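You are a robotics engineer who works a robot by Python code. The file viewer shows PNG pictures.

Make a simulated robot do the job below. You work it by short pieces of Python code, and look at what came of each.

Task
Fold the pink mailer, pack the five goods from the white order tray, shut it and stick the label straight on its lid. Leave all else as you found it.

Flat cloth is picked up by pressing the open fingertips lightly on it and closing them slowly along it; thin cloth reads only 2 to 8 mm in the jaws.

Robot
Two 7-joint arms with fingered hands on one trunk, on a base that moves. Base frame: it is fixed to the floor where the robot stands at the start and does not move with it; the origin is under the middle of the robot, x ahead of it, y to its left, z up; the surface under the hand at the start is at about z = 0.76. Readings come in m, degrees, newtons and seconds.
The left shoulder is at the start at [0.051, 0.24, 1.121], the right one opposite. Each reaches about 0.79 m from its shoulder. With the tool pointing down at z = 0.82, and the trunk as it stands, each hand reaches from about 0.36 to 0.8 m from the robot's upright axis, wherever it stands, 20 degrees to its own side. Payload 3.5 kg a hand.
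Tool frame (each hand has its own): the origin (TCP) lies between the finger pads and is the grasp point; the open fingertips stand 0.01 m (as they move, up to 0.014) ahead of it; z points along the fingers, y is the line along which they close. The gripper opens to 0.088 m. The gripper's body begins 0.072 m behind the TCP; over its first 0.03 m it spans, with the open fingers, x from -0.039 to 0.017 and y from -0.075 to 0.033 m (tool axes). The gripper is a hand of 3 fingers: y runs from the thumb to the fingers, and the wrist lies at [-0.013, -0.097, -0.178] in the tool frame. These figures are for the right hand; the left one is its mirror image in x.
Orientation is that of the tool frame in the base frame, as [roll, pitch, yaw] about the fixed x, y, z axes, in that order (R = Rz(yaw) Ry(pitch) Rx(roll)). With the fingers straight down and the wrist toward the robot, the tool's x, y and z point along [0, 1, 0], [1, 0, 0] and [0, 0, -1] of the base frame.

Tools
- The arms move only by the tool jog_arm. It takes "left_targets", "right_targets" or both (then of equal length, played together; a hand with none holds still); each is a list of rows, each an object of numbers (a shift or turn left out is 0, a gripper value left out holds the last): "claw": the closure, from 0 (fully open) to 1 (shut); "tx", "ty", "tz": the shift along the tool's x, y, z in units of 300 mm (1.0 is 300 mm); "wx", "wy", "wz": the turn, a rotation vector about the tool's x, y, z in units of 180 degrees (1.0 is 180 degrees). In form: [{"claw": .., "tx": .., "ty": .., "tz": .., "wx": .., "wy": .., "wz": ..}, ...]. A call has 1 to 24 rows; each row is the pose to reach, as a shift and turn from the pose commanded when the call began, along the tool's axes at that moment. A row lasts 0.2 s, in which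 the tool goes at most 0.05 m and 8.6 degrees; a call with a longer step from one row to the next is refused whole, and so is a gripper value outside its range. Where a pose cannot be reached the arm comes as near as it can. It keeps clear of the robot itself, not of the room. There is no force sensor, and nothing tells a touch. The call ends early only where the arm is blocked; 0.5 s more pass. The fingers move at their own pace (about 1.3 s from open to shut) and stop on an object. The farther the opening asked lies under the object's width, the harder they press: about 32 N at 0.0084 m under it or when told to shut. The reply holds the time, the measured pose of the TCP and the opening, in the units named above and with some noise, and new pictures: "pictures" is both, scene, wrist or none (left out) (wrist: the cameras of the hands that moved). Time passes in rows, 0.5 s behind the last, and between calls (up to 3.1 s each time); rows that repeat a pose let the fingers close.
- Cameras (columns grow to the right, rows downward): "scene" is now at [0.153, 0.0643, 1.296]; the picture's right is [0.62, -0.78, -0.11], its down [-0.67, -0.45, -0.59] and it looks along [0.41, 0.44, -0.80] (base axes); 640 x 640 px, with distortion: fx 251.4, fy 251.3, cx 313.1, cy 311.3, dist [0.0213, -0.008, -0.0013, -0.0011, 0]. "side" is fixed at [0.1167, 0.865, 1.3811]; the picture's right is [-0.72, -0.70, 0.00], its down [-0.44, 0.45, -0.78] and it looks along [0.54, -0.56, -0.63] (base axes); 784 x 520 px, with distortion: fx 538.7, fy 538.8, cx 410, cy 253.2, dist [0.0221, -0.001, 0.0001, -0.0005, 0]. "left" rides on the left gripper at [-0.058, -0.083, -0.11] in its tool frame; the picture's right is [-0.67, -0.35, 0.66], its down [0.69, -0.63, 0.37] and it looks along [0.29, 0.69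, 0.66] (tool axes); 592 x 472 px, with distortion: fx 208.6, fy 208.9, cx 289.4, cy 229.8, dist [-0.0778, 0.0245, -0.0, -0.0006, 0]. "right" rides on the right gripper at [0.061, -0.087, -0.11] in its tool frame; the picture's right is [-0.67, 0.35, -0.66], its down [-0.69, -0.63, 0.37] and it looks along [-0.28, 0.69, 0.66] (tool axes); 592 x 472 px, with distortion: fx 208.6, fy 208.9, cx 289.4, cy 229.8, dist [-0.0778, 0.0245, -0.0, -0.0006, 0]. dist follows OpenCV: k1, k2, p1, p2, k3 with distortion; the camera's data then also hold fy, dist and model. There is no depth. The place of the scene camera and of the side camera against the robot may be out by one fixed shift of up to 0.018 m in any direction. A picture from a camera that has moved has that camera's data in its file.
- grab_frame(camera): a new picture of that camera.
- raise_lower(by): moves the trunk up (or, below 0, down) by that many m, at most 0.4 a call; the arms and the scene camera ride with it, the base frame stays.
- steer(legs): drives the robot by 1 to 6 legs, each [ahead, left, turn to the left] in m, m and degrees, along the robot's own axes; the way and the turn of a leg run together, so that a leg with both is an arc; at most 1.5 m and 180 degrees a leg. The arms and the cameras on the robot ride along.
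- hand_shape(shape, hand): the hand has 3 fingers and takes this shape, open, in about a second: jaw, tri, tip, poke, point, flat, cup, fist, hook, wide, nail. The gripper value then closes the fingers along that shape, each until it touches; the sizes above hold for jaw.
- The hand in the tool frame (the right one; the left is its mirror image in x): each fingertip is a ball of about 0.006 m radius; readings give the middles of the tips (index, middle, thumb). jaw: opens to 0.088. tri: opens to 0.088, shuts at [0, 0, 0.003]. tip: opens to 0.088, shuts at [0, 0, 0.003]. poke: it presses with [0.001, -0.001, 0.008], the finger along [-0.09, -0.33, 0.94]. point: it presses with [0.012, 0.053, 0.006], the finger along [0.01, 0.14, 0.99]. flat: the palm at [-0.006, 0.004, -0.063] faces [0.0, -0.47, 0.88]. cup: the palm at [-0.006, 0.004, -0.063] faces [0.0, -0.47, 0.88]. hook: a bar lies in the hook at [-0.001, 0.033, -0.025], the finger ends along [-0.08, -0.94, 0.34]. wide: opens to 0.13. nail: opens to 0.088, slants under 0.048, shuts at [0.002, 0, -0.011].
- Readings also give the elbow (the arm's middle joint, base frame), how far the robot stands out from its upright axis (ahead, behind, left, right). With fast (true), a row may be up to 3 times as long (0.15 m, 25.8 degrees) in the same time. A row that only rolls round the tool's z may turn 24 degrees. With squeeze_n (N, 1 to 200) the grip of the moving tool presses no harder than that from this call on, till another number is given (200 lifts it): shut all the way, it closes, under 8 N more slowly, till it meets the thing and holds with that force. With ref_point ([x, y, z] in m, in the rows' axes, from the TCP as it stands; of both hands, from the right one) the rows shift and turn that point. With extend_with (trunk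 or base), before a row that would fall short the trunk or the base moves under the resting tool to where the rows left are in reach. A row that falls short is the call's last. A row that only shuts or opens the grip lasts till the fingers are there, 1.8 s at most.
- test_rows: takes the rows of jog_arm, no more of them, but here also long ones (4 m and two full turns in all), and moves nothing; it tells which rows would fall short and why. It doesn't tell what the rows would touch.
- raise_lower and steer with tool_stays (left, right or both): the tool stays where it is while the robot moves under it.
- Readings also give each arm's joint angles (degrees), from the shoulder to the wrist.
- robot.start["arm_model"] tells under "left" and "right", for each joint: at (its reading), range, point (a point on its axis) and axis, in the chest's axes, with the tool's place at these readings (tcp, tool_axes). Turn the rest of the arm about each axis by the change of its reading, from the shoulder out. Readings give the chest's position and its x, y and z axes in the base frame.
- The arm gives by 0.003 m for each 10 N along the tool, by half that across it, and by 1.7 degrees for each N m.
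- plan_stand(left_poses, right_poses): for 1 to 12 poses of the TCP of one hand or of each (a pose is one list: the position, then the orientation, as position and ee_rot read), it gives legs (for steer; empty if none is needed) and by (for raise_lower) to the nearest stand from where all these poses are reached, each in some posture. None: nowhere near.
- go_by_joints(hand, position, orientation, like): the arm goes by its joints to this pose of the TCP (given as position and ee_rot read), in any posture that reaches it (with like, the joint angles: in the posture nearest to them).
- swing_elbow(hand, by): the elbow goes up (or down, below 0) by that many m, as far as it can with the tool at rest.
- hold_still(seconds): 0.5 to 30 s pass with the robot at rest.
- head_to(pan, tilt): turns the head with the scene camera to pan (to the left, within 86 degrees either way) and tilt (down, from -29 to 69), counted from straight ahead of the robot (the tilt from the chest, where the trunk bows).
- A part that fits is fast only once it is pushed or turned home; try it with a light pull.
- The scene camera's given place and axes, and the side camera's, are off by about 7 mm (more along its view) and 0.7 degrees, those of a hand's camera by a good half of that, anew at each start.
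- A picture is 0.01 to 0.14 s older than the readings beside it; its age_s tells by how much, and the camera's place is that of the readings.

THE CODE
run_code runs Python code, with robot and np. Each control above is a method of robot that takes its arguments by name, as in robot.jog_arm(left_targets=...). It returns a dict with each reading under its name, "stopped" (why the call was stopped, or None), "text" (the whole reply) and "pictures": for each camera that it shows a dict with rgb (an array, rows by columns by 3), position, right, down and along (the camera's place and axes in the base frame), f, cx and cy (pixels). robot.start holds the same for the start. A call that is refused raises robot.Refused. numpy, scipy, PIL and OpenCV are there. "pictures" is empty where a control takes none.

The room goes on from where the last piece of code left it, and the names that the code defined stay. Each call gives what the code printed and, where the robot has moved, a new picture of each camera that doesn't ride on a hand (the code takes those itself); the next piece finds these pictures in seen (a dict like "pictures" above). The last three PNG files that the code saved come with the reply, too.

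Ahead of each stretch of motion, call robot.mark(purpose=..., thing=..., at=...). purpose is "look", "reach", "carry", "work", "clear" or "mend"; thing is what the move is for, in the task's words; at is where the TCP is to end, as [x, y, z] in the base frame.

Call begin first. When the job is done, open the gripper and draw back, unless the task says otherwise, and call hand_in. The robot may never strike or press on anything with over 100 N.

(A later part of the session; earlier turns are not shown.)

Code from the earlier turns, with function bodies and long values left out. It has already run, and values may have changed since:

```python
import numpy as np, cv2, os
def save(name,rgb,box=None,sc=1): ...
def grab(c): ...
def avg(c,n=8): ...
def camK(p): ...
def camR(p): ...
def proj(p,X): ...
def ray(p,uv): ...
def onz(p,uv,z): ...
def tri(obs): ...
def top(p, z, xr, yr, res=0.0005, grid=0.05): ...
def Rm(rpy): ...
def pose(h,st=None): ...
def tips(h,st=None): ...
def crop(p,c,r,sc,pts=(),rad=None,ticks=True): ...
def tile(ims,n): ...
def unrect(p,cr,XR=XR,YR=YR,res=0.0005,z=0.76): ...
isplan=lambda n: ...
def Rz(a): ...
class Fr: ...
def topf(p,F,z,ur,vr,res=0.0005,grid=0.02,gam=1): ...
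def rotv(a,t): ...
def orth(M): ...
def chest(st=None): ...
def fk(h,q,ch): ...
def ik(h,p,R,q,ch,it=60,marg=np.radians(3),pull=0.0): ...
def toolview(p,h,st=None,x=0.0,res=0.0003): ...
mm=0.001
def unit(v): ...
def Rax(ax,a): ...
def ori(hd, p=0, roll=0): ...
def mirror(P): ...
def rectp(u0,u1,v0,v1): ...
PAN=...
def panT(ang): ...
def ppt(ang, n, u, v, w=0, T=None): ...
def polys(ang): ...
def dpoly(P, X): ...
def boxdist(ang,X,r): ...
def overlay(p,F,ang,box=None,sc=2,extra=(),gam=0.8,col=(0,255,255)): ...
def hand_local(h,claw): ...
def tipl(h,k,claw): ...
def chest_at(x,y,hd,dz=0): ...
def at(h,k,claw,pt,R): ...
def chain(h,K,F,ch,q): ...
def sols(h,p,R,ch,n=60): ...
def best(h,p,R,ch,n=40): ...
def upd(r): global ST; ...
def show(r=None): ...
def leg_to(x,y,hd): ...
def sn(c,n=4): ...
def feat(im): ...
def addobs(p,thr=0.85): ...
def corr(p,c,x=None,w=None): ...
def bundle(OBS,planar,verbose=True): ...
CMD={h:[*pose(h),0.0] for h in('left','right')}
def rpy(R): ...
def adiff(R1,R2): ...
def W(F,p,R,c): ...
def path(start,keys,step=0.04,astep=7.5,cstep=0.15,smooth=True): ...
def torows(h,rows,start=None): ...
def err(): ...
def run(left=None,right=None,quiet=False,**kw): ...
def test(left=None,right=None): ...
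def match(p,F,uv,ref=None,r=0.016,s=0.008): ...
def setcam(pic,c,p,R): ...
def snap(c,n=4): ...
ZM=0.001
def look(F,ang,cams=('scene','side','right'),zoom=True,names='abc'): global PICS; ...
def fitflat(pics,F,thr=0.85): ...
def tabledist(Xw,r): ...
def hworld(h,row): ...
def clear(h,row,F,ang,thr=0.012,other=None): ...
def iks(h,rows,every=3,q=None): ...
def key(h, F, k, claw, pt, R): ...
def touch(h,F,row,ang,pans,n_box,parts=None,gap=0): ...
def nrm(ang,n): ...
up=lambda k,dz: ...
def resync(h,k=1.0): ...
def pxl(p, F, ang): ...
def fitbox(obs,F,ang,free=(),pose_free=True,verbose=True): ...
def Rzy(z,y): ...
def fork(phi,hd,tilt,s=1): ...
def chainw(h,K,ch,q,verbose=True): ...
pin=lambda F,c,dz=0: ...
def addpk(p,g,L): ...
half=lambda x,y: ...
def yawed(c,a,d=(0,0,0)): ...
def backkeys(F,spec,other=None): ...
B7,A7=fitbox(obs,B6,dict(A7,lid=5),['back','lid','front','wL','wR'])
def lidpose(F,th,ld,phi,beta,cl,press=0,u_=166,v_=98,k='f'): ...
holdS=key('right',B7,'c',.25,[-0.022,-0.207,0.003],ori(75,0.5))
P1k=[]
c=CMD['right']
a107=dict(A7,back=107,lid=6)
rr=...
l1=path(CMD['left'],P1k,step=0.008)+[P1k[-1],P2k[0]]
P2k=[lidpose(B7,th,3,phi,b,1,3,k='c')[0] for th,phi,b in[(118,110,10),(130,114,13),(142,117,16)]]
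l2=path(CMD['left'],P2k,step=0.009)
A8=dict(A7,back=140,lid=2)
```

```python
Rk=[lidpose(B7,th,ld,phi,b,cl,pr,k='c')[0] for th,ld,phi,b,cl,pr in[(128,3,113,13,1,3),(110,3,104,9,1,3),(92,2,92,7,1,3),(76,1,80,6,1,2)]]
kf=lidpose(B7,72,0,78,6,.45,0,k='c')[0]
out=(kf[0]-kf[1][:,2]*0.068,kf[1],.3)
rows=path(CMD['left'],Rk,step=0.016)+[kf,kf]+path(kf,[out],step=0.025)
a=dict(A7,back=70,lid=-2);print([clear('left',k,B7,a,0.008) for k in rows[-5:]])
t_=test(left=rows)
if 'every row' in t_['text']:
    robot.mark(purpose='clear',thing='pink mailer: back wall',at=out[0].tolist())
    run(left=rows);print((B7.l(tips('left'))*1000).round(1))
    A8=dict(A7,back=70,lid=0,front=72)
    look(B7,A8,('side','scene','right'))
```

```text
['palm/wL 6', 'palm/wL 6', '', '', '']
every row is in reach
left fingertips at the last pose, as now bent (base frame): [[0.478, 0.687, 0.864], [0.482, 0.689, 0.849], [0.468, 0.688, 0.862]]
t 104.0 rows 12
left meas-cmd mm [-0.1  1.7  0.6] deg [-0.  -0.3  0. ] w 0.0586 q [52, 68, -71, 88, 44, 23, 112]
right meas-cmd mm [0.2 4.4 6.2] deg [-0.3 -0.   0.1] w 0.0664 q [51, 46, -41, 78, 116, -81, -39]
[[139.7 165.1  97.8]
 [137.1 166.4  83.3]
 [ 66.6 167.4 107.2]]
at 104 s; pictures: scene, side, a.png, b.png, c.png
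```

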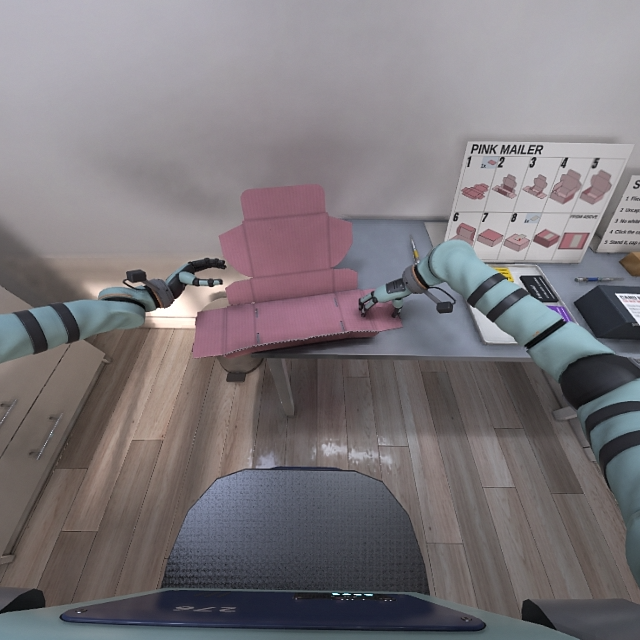

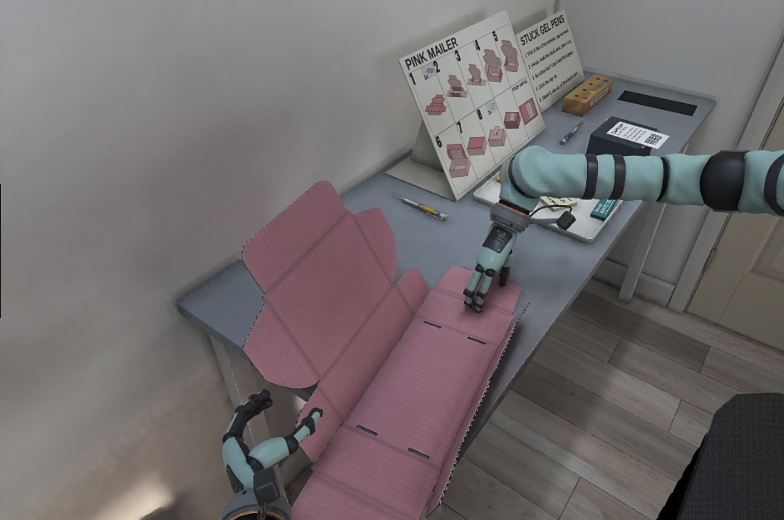

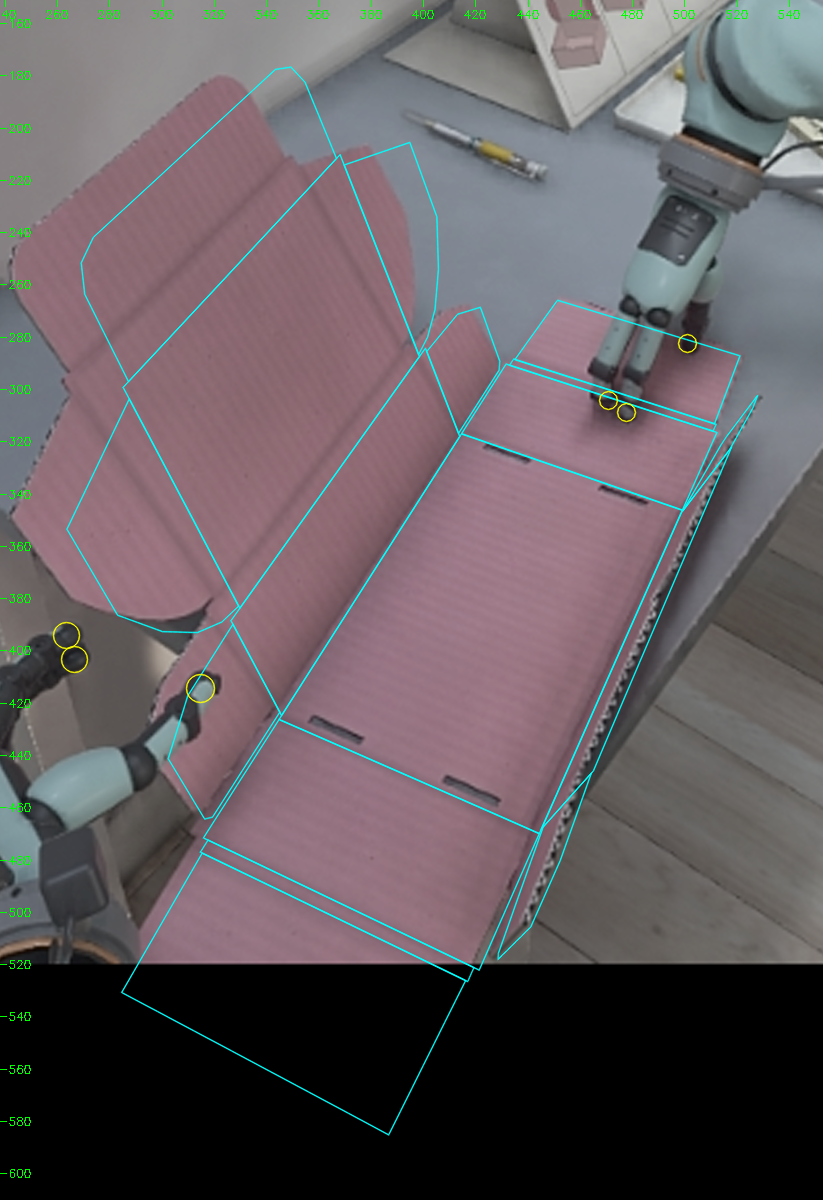

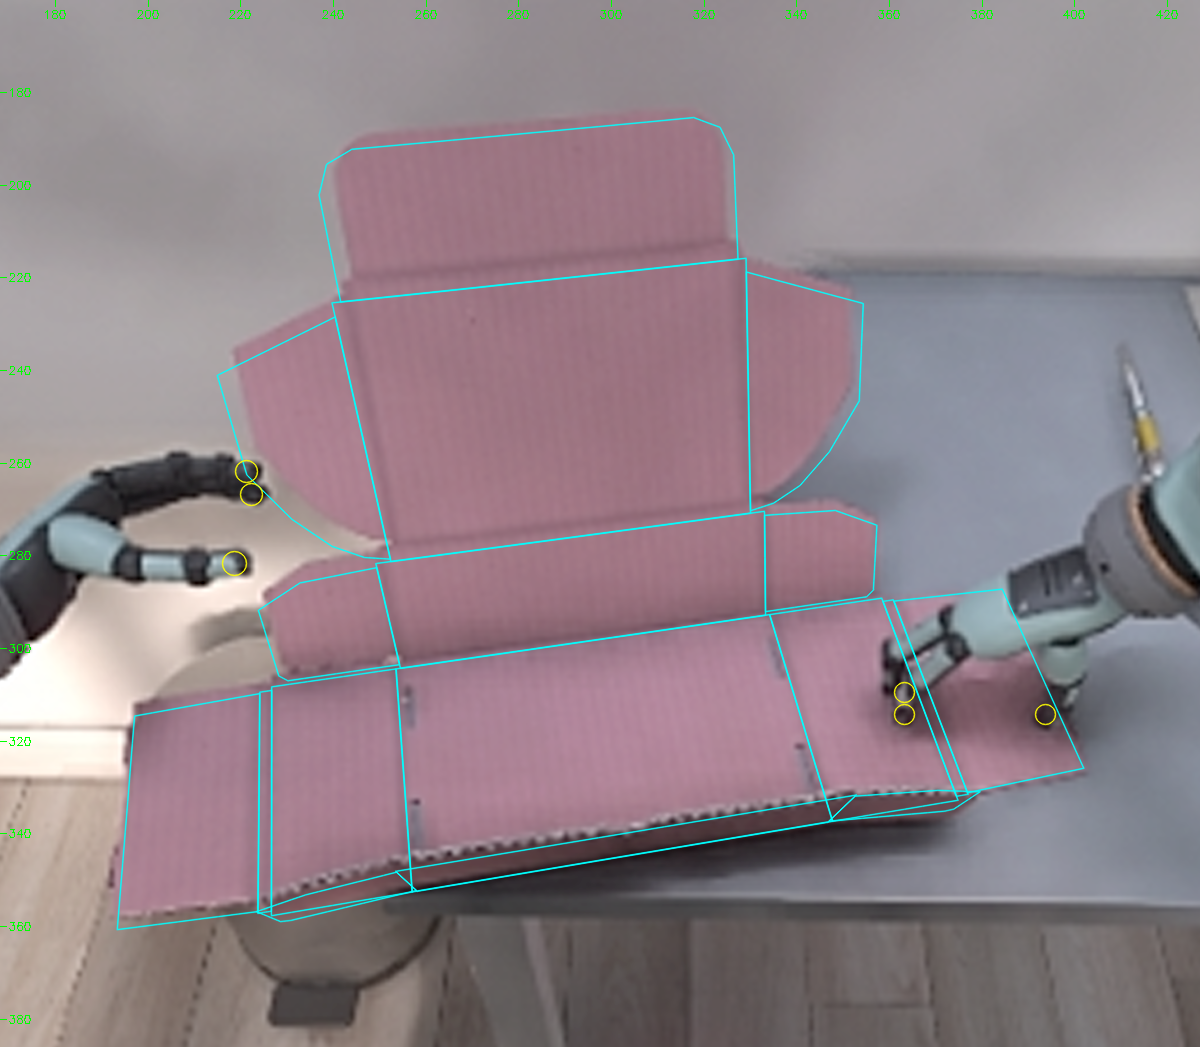

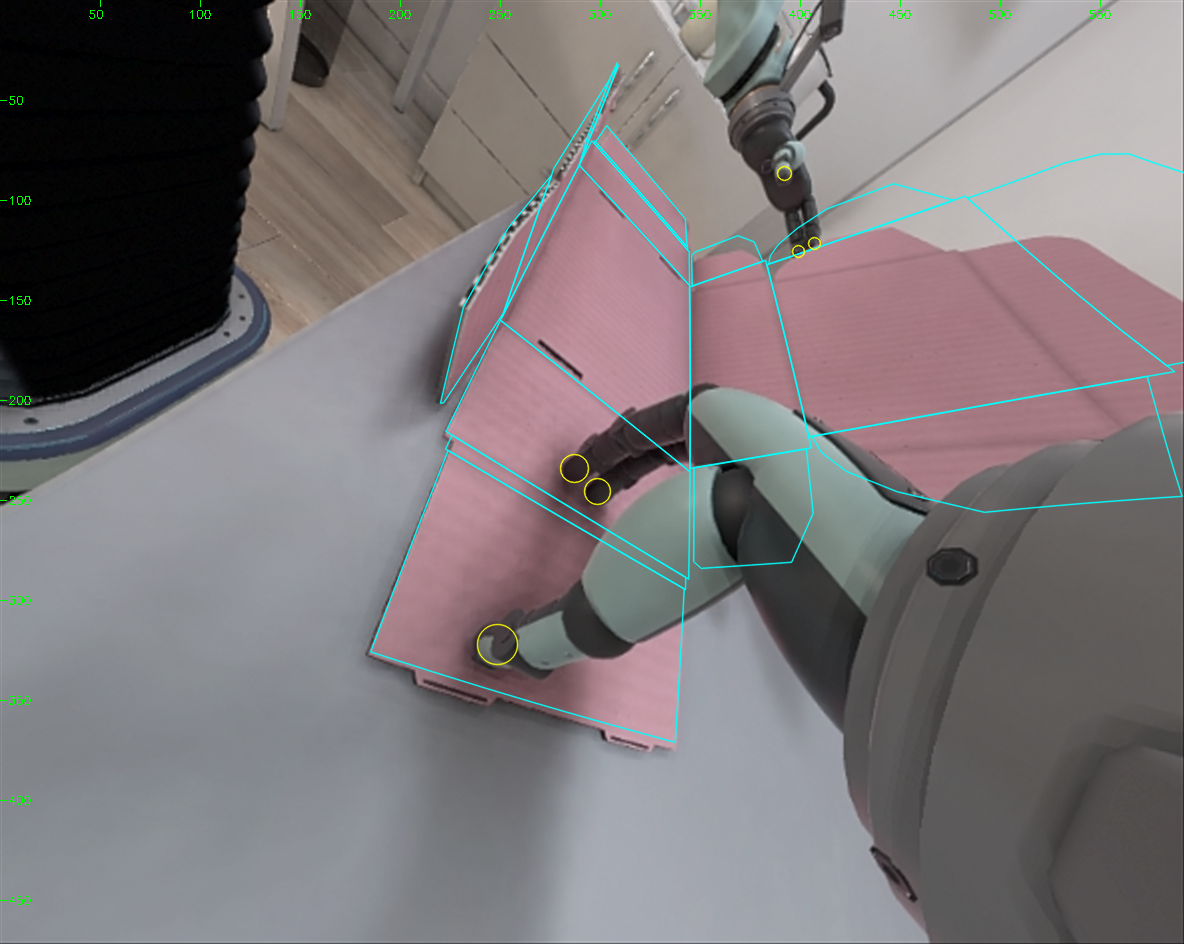

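```python
s_=PICS['side'];r_=PICS['right'];c_=PICS['scene'];g=pxl(c_,B7,A8);gs=pxl(s_,B7,A8)
obs=addpk(r_,half,[((560,359),'floor',(-37.5,-104,1)),((368,655),'iR',(-64,-252,1)),((677,749),'iR',(64,-252,1)),((892,227),'wL',(248,158.5,1)),((957,250),'lid',(275.5,99,1)),((462,304),'eFR',(-120,-173))])
obs+=addpk(c_,g,[((233,350),'wL',(248,158.5)),((852,291),'wR',(248,-158.5)),((133,704),'iL',(64,252,1)),((121,919),'iL',(-64,252,1)),((875,518),'eBR',(120,-173)),((263,593),'eBL',(120,173)),((342,282),'lid',(275.5,99)),((395,862),'front',(-138.5,107))])
obs+=addpk(s_,gs,[((472,790),'floor',(-37.5,104,1)),((335,729),'floor',(37.5,104,1)),((506,452),'floor',(37.5,-104,1)),((368,146),'wR',(248,-158.5)),((10,515),'wL',(248,158.5)),((62,378),'lid',(275.5,99)),((291,156),'lid',(275.5,-99)),((151,720),'eBL',(120,173)),((757,398),'eFR',(-120,-173))])
B8,A8=fitbox(obs,B7,dict(A8,back=62),['back','lid','front','eBL','eBR','eFR'])
look(B8,A8,('side','scene','left'))
```

```text
pose [  95.4 -114.1] 10.54 {'back': 55.4, 'lid': 6.8, 'front': 72.3, 'eBL': 6.0, 'eBR': 2.6, 'eFR': -5.9} res [0.3, 1.2, 0.7, 0.3, 0.1, 1.2, 0.6, 0.5, 1.3, 1.0, 0.2, 0.5, 0.7, 0.4, 0.7, 0.8, 0.1, 0.4, 0.5, 1.0, 0.7, 9.4, 0.9]
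at 104 s; pictures: a.png, b.png, c.png
```

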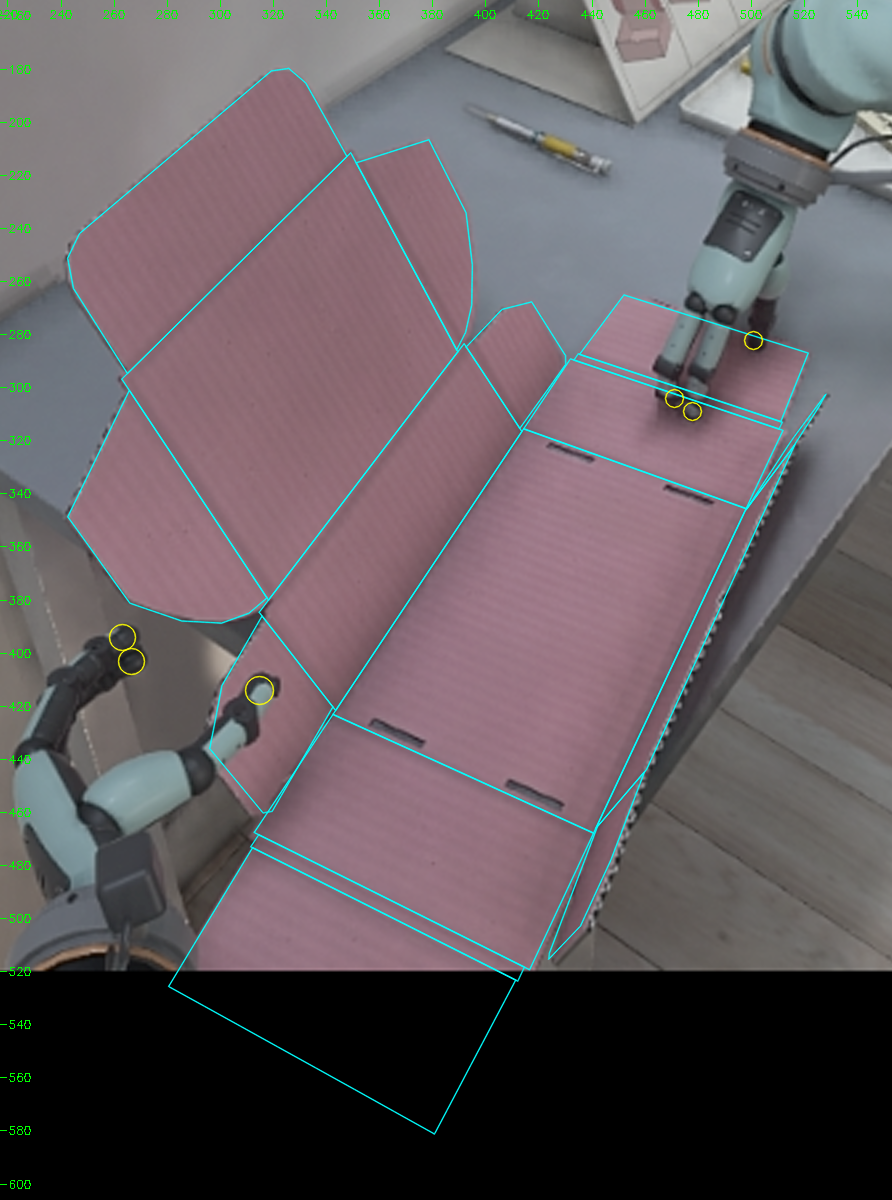

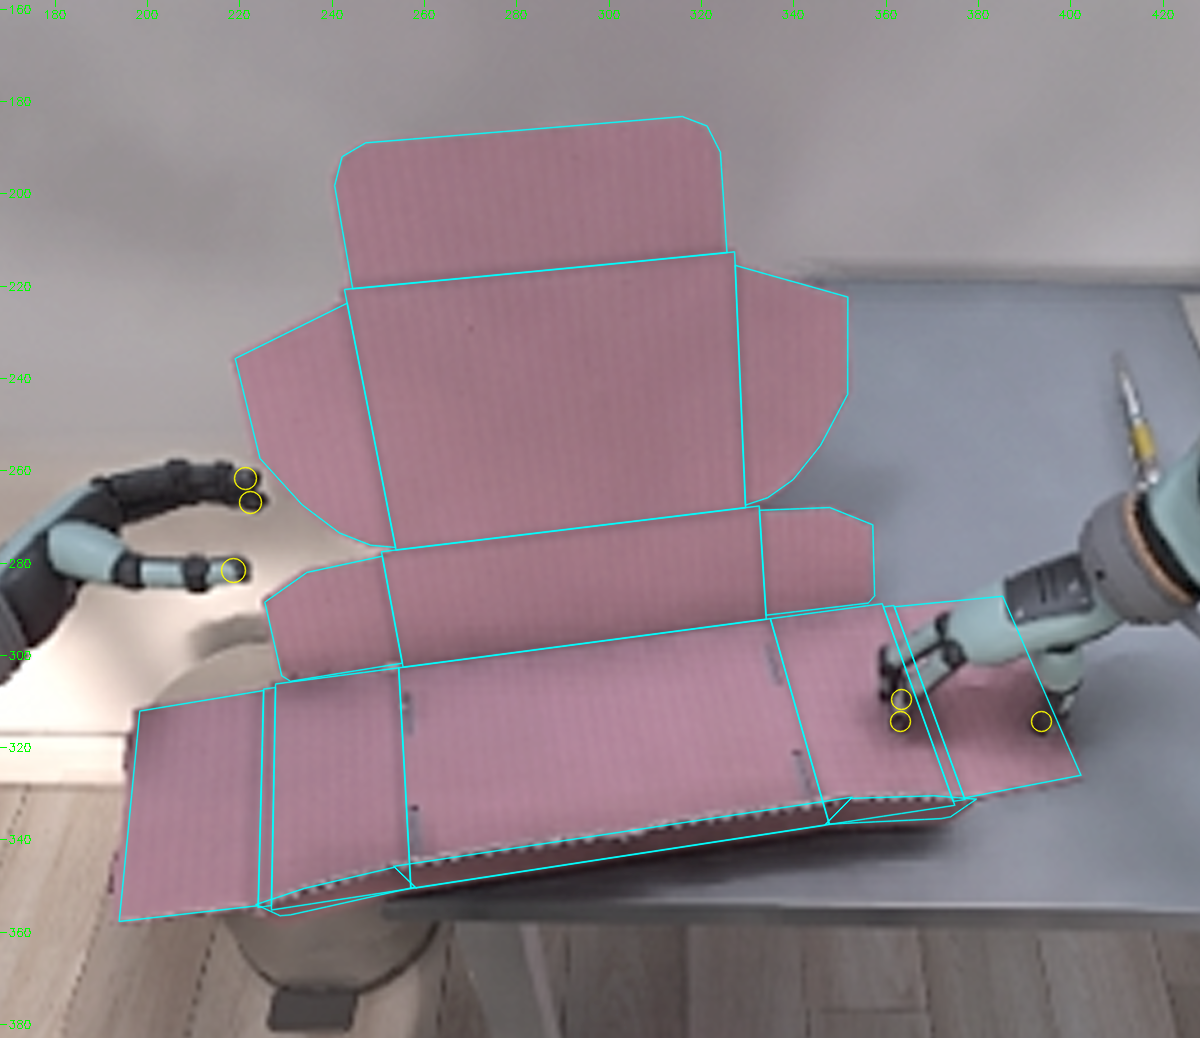

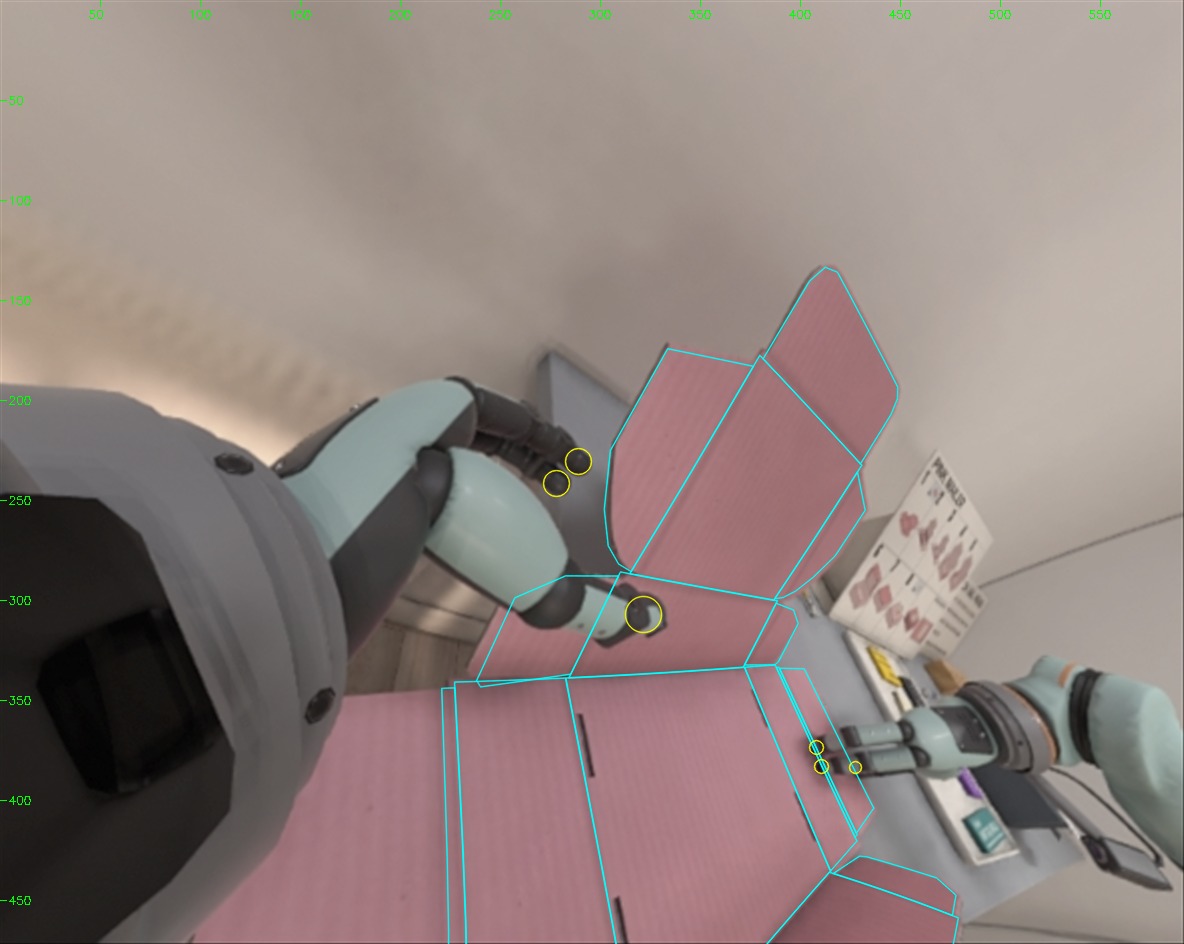

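```python
import inspect
show()
look(B8,A8,['scene','side','left'])
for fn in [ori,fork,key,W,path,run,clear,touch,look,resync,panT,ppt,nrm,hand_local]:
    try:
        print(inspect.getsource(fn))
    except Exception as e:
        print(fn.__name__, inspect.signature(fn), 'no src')
print(A8, B8.o, B8.a)
print(PAN)
```

```text
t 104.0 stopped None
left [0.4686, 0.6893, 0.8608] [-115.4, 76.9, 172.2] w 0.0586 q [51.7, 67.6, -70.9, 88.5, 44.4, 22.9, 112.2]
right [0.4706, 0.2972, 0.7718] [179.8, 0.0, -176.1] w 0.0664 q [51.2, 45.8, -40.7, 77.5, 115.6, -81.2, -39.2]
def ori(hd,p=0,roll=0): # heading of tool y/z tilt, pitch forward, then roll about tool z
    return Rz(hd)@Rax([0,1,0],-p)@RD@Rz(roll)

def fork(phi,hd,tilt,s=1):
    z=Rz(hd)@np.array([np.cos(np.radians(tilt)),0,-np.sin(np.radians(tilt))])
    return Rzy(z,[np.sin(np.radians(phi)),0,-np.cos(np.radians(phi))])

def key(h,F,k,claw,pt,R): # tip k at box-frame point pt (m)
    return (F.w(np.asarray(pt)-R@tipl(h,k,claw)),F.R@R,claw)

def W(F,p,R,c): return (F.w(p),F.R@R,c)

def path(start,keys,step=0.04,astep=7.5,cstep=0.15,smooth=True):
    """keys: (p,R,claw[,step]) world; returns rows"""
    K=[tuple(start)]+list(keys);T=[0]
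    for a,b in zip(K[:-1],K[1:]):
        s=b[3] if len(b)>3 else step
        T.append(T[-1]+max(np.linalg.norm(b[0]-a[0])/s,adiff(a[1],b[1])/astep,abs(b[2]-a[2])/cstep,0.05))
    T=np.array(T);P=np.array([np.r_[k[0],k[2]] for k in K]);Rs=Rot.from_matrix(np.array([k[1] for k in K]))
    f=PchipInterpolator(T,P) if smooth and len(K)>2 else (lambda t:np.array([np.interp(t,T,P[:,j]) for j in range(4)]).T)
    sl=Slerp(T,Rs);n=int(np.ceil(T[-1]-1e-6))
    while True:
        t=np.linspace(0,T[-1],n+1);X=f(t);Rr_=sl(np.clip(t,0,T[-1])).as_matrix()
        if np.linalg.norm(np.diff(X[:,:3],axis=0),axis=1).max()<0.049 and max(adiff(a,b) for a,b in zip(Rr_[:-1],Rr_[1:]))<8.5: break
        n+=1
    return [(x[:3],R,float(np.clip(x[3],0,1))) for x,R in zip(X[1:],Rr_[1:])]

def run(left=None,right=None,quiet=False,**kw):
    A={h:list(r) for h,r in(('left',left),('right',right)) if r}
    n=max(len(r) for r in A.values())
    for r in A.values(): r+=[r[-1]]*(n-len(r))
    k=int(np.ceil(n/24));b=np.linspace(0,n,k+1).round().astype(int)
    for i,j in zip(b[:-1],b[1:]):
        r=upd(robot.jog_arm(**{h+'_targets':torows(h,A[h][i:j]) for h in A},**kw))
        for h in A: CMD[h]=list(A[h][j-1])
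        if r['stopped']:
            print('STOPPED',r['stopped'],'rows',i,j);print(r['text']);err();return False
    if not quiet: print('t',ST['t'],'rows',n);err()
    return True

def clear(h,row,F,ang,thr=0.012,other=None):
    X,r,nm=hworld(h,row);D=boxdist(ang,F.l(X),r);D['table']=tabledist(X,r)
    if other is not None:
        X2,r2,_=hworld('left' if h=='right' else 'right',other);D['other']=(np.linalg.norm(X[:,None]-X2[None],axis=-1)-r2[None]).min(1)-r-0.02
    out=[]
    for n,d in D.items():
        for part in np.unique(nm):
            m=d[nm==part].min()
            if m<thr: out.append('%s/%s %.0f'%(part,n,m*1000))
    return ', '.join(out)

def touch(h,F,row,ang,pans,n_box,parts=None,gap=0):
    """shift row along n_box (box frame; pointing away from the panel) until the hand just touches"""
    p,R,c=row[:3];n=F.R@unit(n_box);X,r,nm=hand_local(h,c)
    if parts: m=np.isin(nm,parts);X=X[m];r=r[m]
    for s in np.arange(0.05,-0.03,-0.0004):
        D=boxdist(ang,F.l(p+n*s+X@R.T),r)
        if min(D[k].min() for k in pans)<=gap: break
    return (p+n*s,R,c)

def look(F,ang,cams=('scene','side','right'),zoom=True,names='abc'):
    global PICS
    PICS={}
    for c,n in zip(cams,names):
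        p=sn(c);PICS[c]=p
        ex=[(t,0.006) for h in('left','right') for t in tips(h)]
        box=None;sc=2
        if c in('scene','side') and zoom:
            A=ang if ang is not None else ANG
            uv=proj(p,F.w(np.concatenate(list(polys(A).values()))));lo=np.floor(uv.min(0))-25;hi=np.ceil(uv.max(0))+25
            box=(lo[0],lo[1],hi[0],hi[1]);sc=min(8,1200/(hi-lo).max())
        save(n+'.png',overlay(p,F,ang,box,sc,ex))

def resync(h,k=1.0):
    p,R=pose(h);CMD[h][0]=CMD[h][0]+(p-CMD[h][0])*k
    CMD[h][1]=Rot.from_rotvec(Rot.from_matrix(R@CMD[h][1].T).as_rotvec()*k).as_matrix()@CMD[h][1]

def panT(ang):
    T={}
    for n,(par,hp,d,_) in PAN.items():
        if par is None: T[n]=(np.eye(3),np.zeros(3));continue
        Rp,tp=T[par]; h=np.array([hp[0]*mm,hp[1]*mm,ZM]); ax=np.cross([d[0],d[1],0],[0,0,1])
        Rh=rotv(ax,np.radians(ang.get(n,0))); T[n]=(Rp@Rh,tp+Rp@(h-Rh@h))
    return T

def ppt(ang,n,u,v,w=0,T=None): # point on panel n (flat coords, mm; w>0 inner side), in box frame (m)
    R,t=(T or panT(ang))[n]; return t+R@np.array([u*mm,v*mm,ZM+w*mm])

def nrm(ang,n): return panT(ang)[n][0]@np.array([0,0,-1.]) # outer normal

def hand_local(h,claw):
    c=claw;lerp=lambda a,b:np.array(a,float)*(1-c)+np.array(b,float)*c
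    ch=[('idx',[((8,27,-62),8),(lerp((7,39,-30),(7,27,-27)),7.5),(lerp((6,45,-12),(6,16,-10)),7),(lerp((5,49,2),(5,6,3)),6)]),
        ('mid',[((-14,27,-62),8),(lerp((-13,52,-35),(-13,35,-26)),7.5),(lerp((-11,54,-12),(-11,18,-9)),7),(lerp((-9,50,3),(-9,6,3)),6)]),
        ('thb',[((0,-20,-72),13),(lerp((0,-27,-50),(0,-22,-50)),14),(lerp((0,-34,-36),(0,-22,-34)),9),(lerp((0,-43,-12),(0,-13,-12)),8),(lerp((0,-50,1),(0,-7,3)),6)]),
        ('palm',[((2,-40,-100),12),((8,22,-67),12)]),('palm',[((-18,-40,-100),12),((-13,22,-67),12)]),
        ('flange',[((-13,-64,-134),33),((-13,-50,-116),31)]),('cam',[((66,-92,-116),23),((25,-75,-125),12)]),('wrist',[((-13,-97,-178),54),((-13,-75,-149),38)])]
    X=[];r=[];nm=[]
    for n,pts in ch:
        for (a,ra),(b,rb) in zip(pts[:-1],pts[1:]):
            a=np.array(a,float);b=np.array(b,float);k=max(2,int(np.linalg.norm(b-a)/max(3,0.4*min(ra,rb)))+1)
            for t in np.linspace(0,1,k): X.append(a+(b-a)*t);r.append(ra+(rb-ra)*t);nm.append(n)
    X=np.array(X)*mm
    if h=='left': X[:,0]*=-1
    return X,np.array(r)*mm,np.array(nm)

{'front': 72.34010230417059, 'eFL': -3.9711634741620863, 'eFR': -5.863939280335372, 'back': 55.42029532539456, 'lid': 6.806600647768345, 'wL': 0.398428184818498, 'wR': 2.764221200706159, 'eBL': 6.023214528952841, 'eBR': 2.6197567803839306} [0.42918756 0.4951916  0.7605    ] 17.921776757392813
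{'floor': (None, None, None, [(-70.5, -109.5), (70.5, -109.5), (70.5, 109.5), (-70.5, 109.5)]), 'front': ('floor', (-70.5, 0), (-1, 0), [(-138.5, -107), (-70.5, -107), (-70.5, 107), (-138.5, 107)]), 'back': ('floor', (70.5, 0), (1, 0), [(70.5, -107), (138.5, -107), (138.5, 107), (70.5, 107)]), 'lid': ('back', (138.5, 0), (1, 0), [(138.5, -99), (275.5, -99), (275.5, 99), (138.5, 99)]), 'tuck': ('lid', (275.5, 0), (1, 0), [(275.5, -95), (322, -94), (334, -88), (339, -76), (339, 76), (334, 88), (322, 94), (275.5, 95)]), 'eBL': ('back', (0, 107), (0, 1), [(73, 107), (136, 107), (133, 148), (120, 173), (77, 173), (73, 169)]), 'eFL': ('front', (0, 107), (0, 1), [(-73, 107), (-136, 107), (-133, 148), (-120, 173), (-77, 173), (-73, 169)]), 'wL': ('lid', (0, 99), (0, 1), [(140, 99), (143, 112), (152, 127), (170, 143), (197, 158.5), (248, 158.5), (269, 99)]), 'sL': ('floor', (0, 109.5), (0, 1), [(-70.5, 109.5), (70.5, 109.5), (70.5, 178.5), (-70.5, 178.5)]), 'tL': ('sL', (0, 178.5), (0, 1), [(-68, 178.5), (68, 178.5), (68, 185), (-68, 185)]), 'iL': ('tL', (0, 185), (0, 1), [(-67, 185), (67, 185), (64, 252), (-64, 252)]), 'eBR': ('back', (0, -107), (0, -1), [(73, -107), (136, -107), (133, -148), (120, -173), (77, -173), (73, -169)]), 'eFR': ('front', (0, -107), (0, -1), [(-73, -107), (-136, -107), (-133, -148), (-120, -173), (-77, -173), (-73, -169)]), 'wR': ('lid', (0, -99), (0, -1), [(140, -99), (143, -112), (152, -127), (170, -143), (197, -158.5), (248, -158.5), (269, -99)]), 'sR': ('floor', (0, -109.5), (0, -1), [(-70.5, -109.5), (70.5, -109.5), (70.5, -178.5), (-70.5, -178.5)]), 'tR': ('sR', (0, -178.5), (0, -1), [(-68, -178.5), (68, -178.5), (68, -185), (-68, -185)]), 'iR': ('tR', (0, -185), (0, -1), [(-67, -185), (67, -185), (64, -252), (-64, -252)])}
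at 104 s; pictures: a.png, b.png, c.png
```

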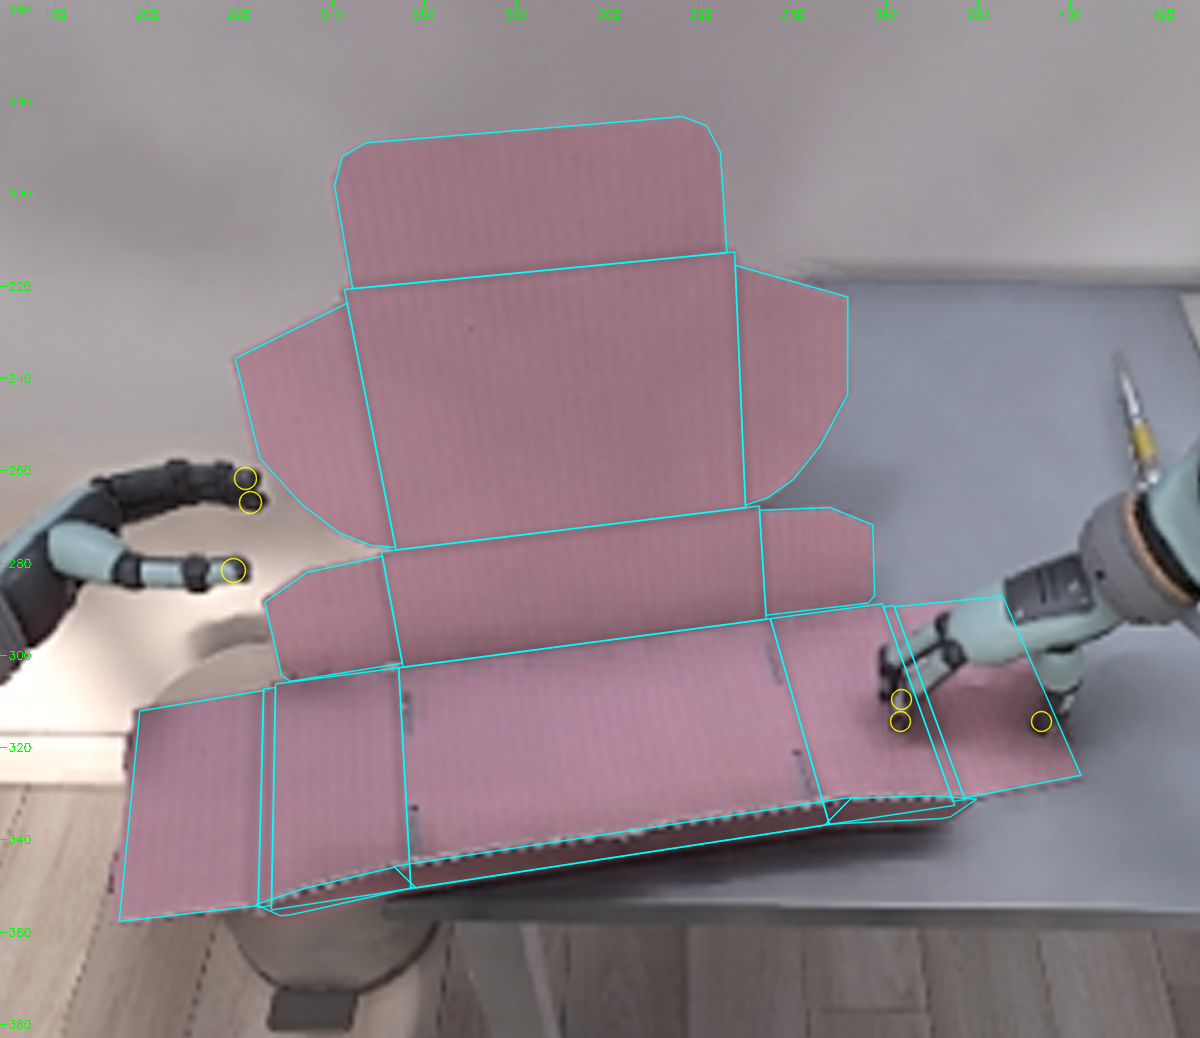

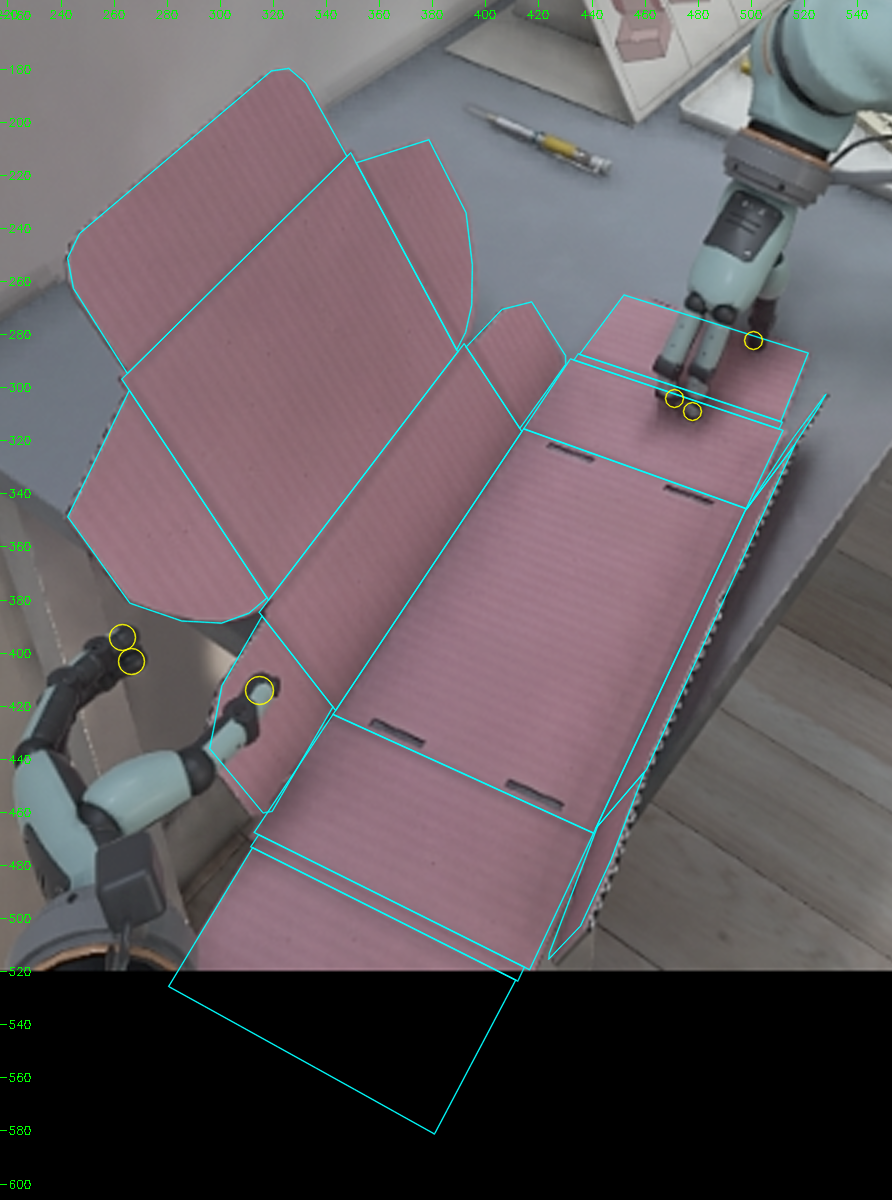

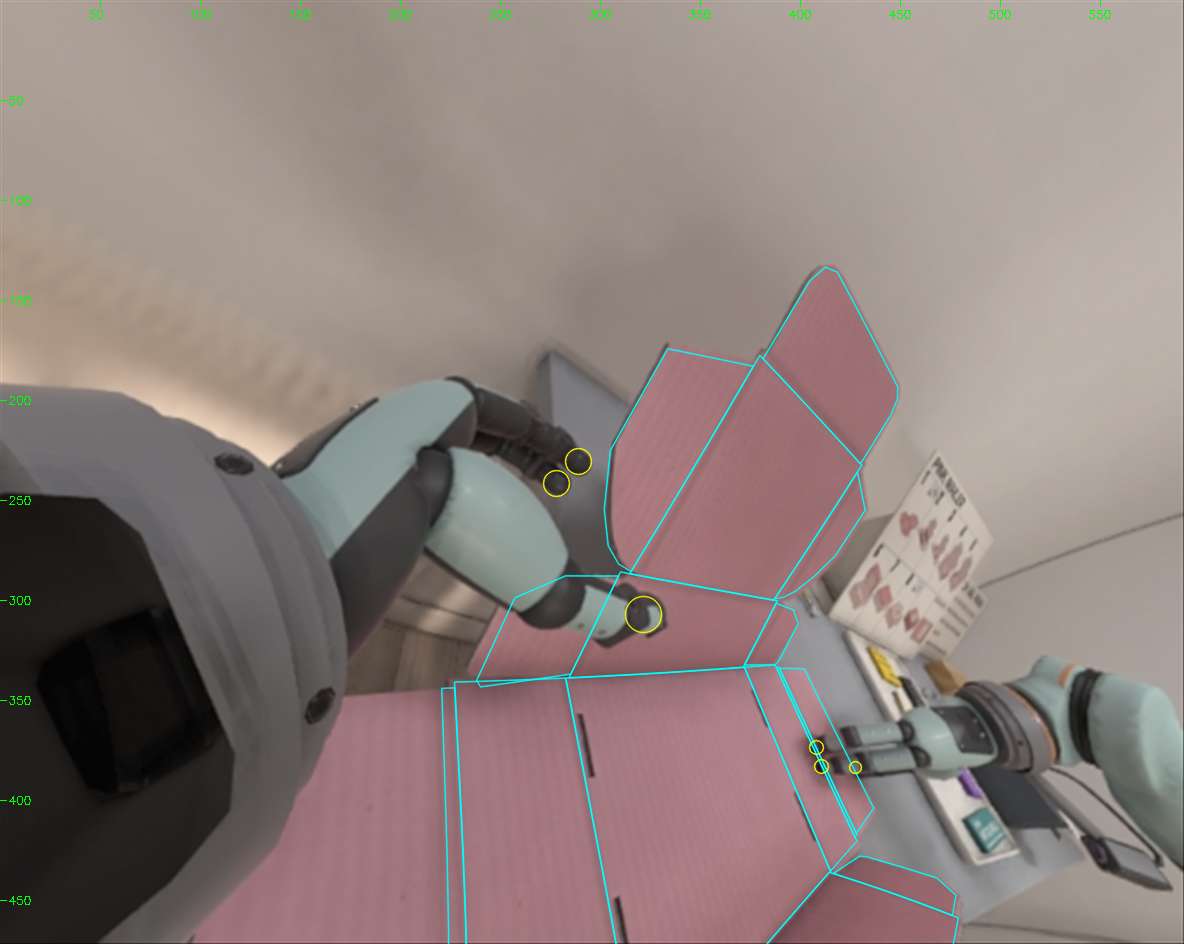

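```python
print([ (j['range']) for j in robot.start['arm_model']['left']['joints']] if 'joints' in robot.start['arm_model']['left'] else robot.start['arm_model']['left'])
for h in('left','right'):
    print(h,np.round(B8.l(np.array(tips(h)))*1000,1), np.round(B8.l(CMD[h][0])*1000,1),np.round(B8.l(pose(h)[0])*1000,1))
p=PICS['side']
save('a.png',overlay(p,B8,None,(450,250,530,330),10,[(t,0.006) for t in tips('right')]))
```

```text
{'at': [-31.51, 69.02, 40.24, 132.33, 88.09, -74.31, 42.83], 'range': [[-66.0, 170.0], [-23.0, 147.0], [-147.0, 147.0], [2.0, 144.0], [-164.0, 164.0], [-164.0, 164.0], [-172.0, 172.0]], 'point': [[0.0372, 0.1712, 0.0011], [0.0267, 0.2377, 0.004], [-0.0024, 0.3196, -0.0204], [-0.044, 0.5216, -0.0729], [0.0487, 0.5174, -0.0487], [0.2226, 0.452, 0.0087], [0.2628, 0.4521, -0.0288]], 'axis': [[0.001, -0.9549, -0.2971], [0.8536, 0.1555, -0.4971], [0.3227, -0.9071, 0.2703], [0.2394, -0.1981, -0.9505], [-0.8943, 0.3362, -0.2953], [-0.7676, -0.6344, -0.0916], [-0.7319, -0.0012, 0.6814]], 'slides': [False, False, False, False, False, False, False], 'tcp': [0.349, 0.4396, -0.1495], 'tool_axes': [[0.0006, 1.0, 0.0023], [0.9847, -0.001, 0.1745], [0.1745, 0.0022, -0.9847]]}
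left [[133.7 168.8  97.8]
 [131.1 170.1  83.3]
 [ 60.6 170.  107.2]] [ 96.8 170.9  99.7] [ 97.2 172.6 100.3]
right [[ -17.5 -163.3    6.9]
 [  -4.1 -167.5    8. ]
 [ -31.1 -239.8    8. ]] [ -23.1 -205.3    5.1] [ -21.5 -201.1   11.3]
at 104 s; pictures: a.png
```

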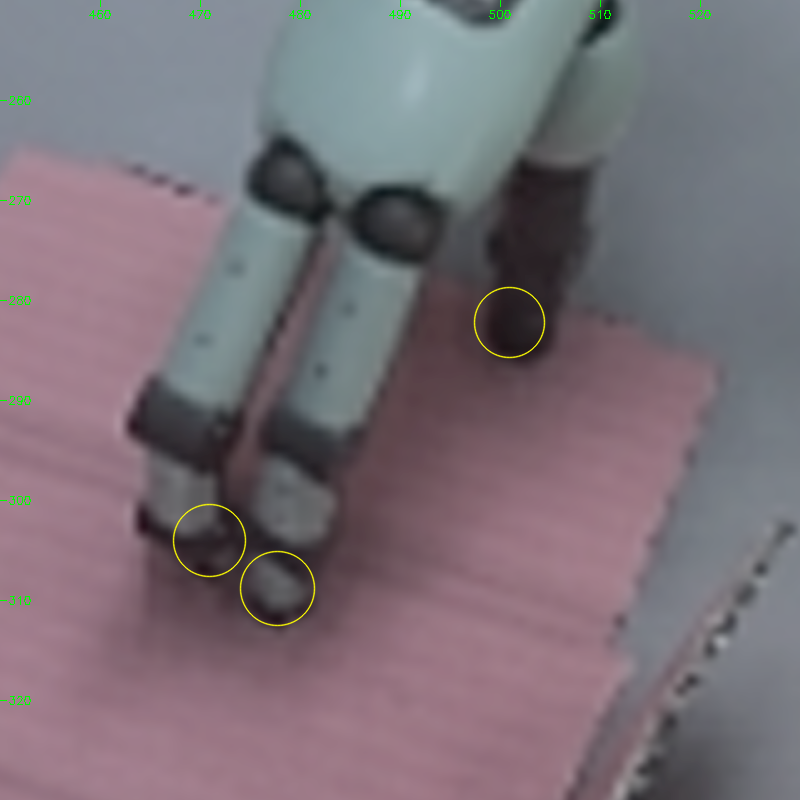

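```python
F=B8
def earpt(A,ear,al,s,a,off=7.0):
    a2=dict(A);a2[ear]=al
    su=1 if ear[1]=='B' else -1; sv=1 if ear[2]=='L' else -1
    return ppt(a2,ear,su*(70.5+s),sv*(107+a),-off)
V=lambda *a:np.array(a,float)*mm
# right: floor hold
Rh=ori(72,0)
c0=CMD['right']
holdF=W(F,V(-6,-45,3),Rh,0.05)
kR=[(c0[0]+[0,0,0.028],c0[1],0.2,0.03),up(W(F,V(-10,-70,3),Rh,0.05),0.030),up(holdF,0.014),holdF+(0.012,)]
rR=path(CMD['right'],kR)
# left: behind the back ear
Rb=fork(62,-90,12)
kL=[key('left',F,'t',0.15,V(72,192,82),fork(72,-90,12)),key('left',F,'t',0.0,V(103,194,28),Rb),key('left',F,'t',0.0,earpt(A8,'eBL',0,30,50,13),Rb)]
rL=path(CMD['left'],kL,step=0.03)
print(len(rR),len(rL))
for i,r in enumerate(rL): print('L',i,np.round(F.l(r[0])*1000),clear('left',r,F,A8,0.012))
for i,r in enumerate(rR): print('R',i,np.round(F.l(r[0])*1000),clear('right',r,F,A8,0.012))
def earB(h,A,wall=lambda al:58,als=(15,35,55,75,95,115,135,150),s=30,a=49,R=Rb):
    ks=[];ear='eBL' if h=='left' else 'eBR'
    for al in als:
        a2=dict(A,back=wall(al));pt=earpt(a2,ear,al,s,a)
        n=-nrm(a2,'back');d=np.dot(pt-ppt(a2,'back',100,0),n)   # thumb ahead of the wall
        gap=(d*1000+np.interp(al,[90,150],[20,8]))/abs(np.dot(R[:,1],n))
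        c=float(np.clip((100-gap)/87,0,1)) if al>60 else 0.0
        ks.append(key(h,F,'t',c,pt,R)+(0.018,))
        print(al,np.round(pt*1000),round(c,2),clear(h,ks[-1],F,dict(a2,**{ear:al}),0.008,other=holdF if h=='left' else None))
    return ks
kE=earB('left',A8,wall=lambda al:np.interp(al,[0,40,90,150],[56,66,62,60]))
rE=path(rL[-1],kE)
q=iks('left',rL+rE,2)
t=test(left=rL+rE,right=rR)
```

```text
7 6
L 0 [107. 189.  82.] 
L 1 [117. 198.  62.] 
L 2 [130. 200.  36.] 
L 3 [143. 201.  13.] 
L 4 [148. 193.   1.] 
L 5 [143. 163.  -4.] thb/eBL 11
R 0 [ -23. -205.   33.] 
R 1 [ -22. -190.   33.] 
R 2 [ -18. -150.   33.] 
R 3 [ -14. -104.   33.] 
R 4 [ -9. -65.  32.] 
R 5 [ -6. -45.  13.] idx/floor 3, mid/floor 2, thb/floor 4, idx/table 5, mid/table 4, thb/table 6
R 6 [ -6. -45.   3.] idx/floor -7, mid/floor -6, thb/floor -6, idx/table -5, mid/table -6, thb/table -4
15 [ 80. 156.  30.] 0.0 thb/eBL -0
35 [ 63. 151.  38.] 0.0 thb/eBL 0
55 [ 51. 141.  44.] 0.0 thb/eBL 0
75 [ 43. 126.  48.] 0.39 thb/eBL 0
95 [ 41. 110.  51.] 0.36 thb/eBL 0
115 [43. 93. 50.] 0.43 idx/back 7, idx/eBL 7, thb/eBL 0, mid/table 8
135 [51. 77. 47.] 0.56 idx/back 3, mid/back 4, idx/eBL 6, thb/eBL 0, mid/table 6
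150 [59. 68. 42.] 0.7 idx/back 1, mid/back 1, idx/eBL 6, thb/eBL -0, mid/table 4
  ik 0 0.1 [56, 68, -78, 85, 42, 23, 119]
  ik 2 0.0 [63, 62, -90, 72, 37, 27, 130]
  ik 4 0.0 [66, 54, -98, 59, 34, 32, 139]
  ik 6 0.0 [63, 56, -91, 69, 40, 22, 133]
  ik 8 0.1 [57, 60, -81, 81, 45, 12, 127]
  ik 10 0.0 [51, 61, -72, 88, 48, 4, 123]
  ik 12 0.0 [46, 58, -64, 91, 49, -3, 122]
  ik 14 0.0 [45, 52, -59, 90, 48, -10, 123]
  ik 15 0.0 [46, 50, -59, 88, 48, -10, 123]
every row is in reach
left fingertips at the last pose, as now bent (base frame): [[0.513, 0.598, 0.783], [0.507, 0.599, 0.77], [0.451, 0.573, 0.811]]
right fingertips at the last pose, as now bent (base frame): [[0.432, 0.491, 0.759], [0.446, 0.49, 0.76], [0.437, 0.414, 0.76]]
at 104 s; pictures: scene, side
```

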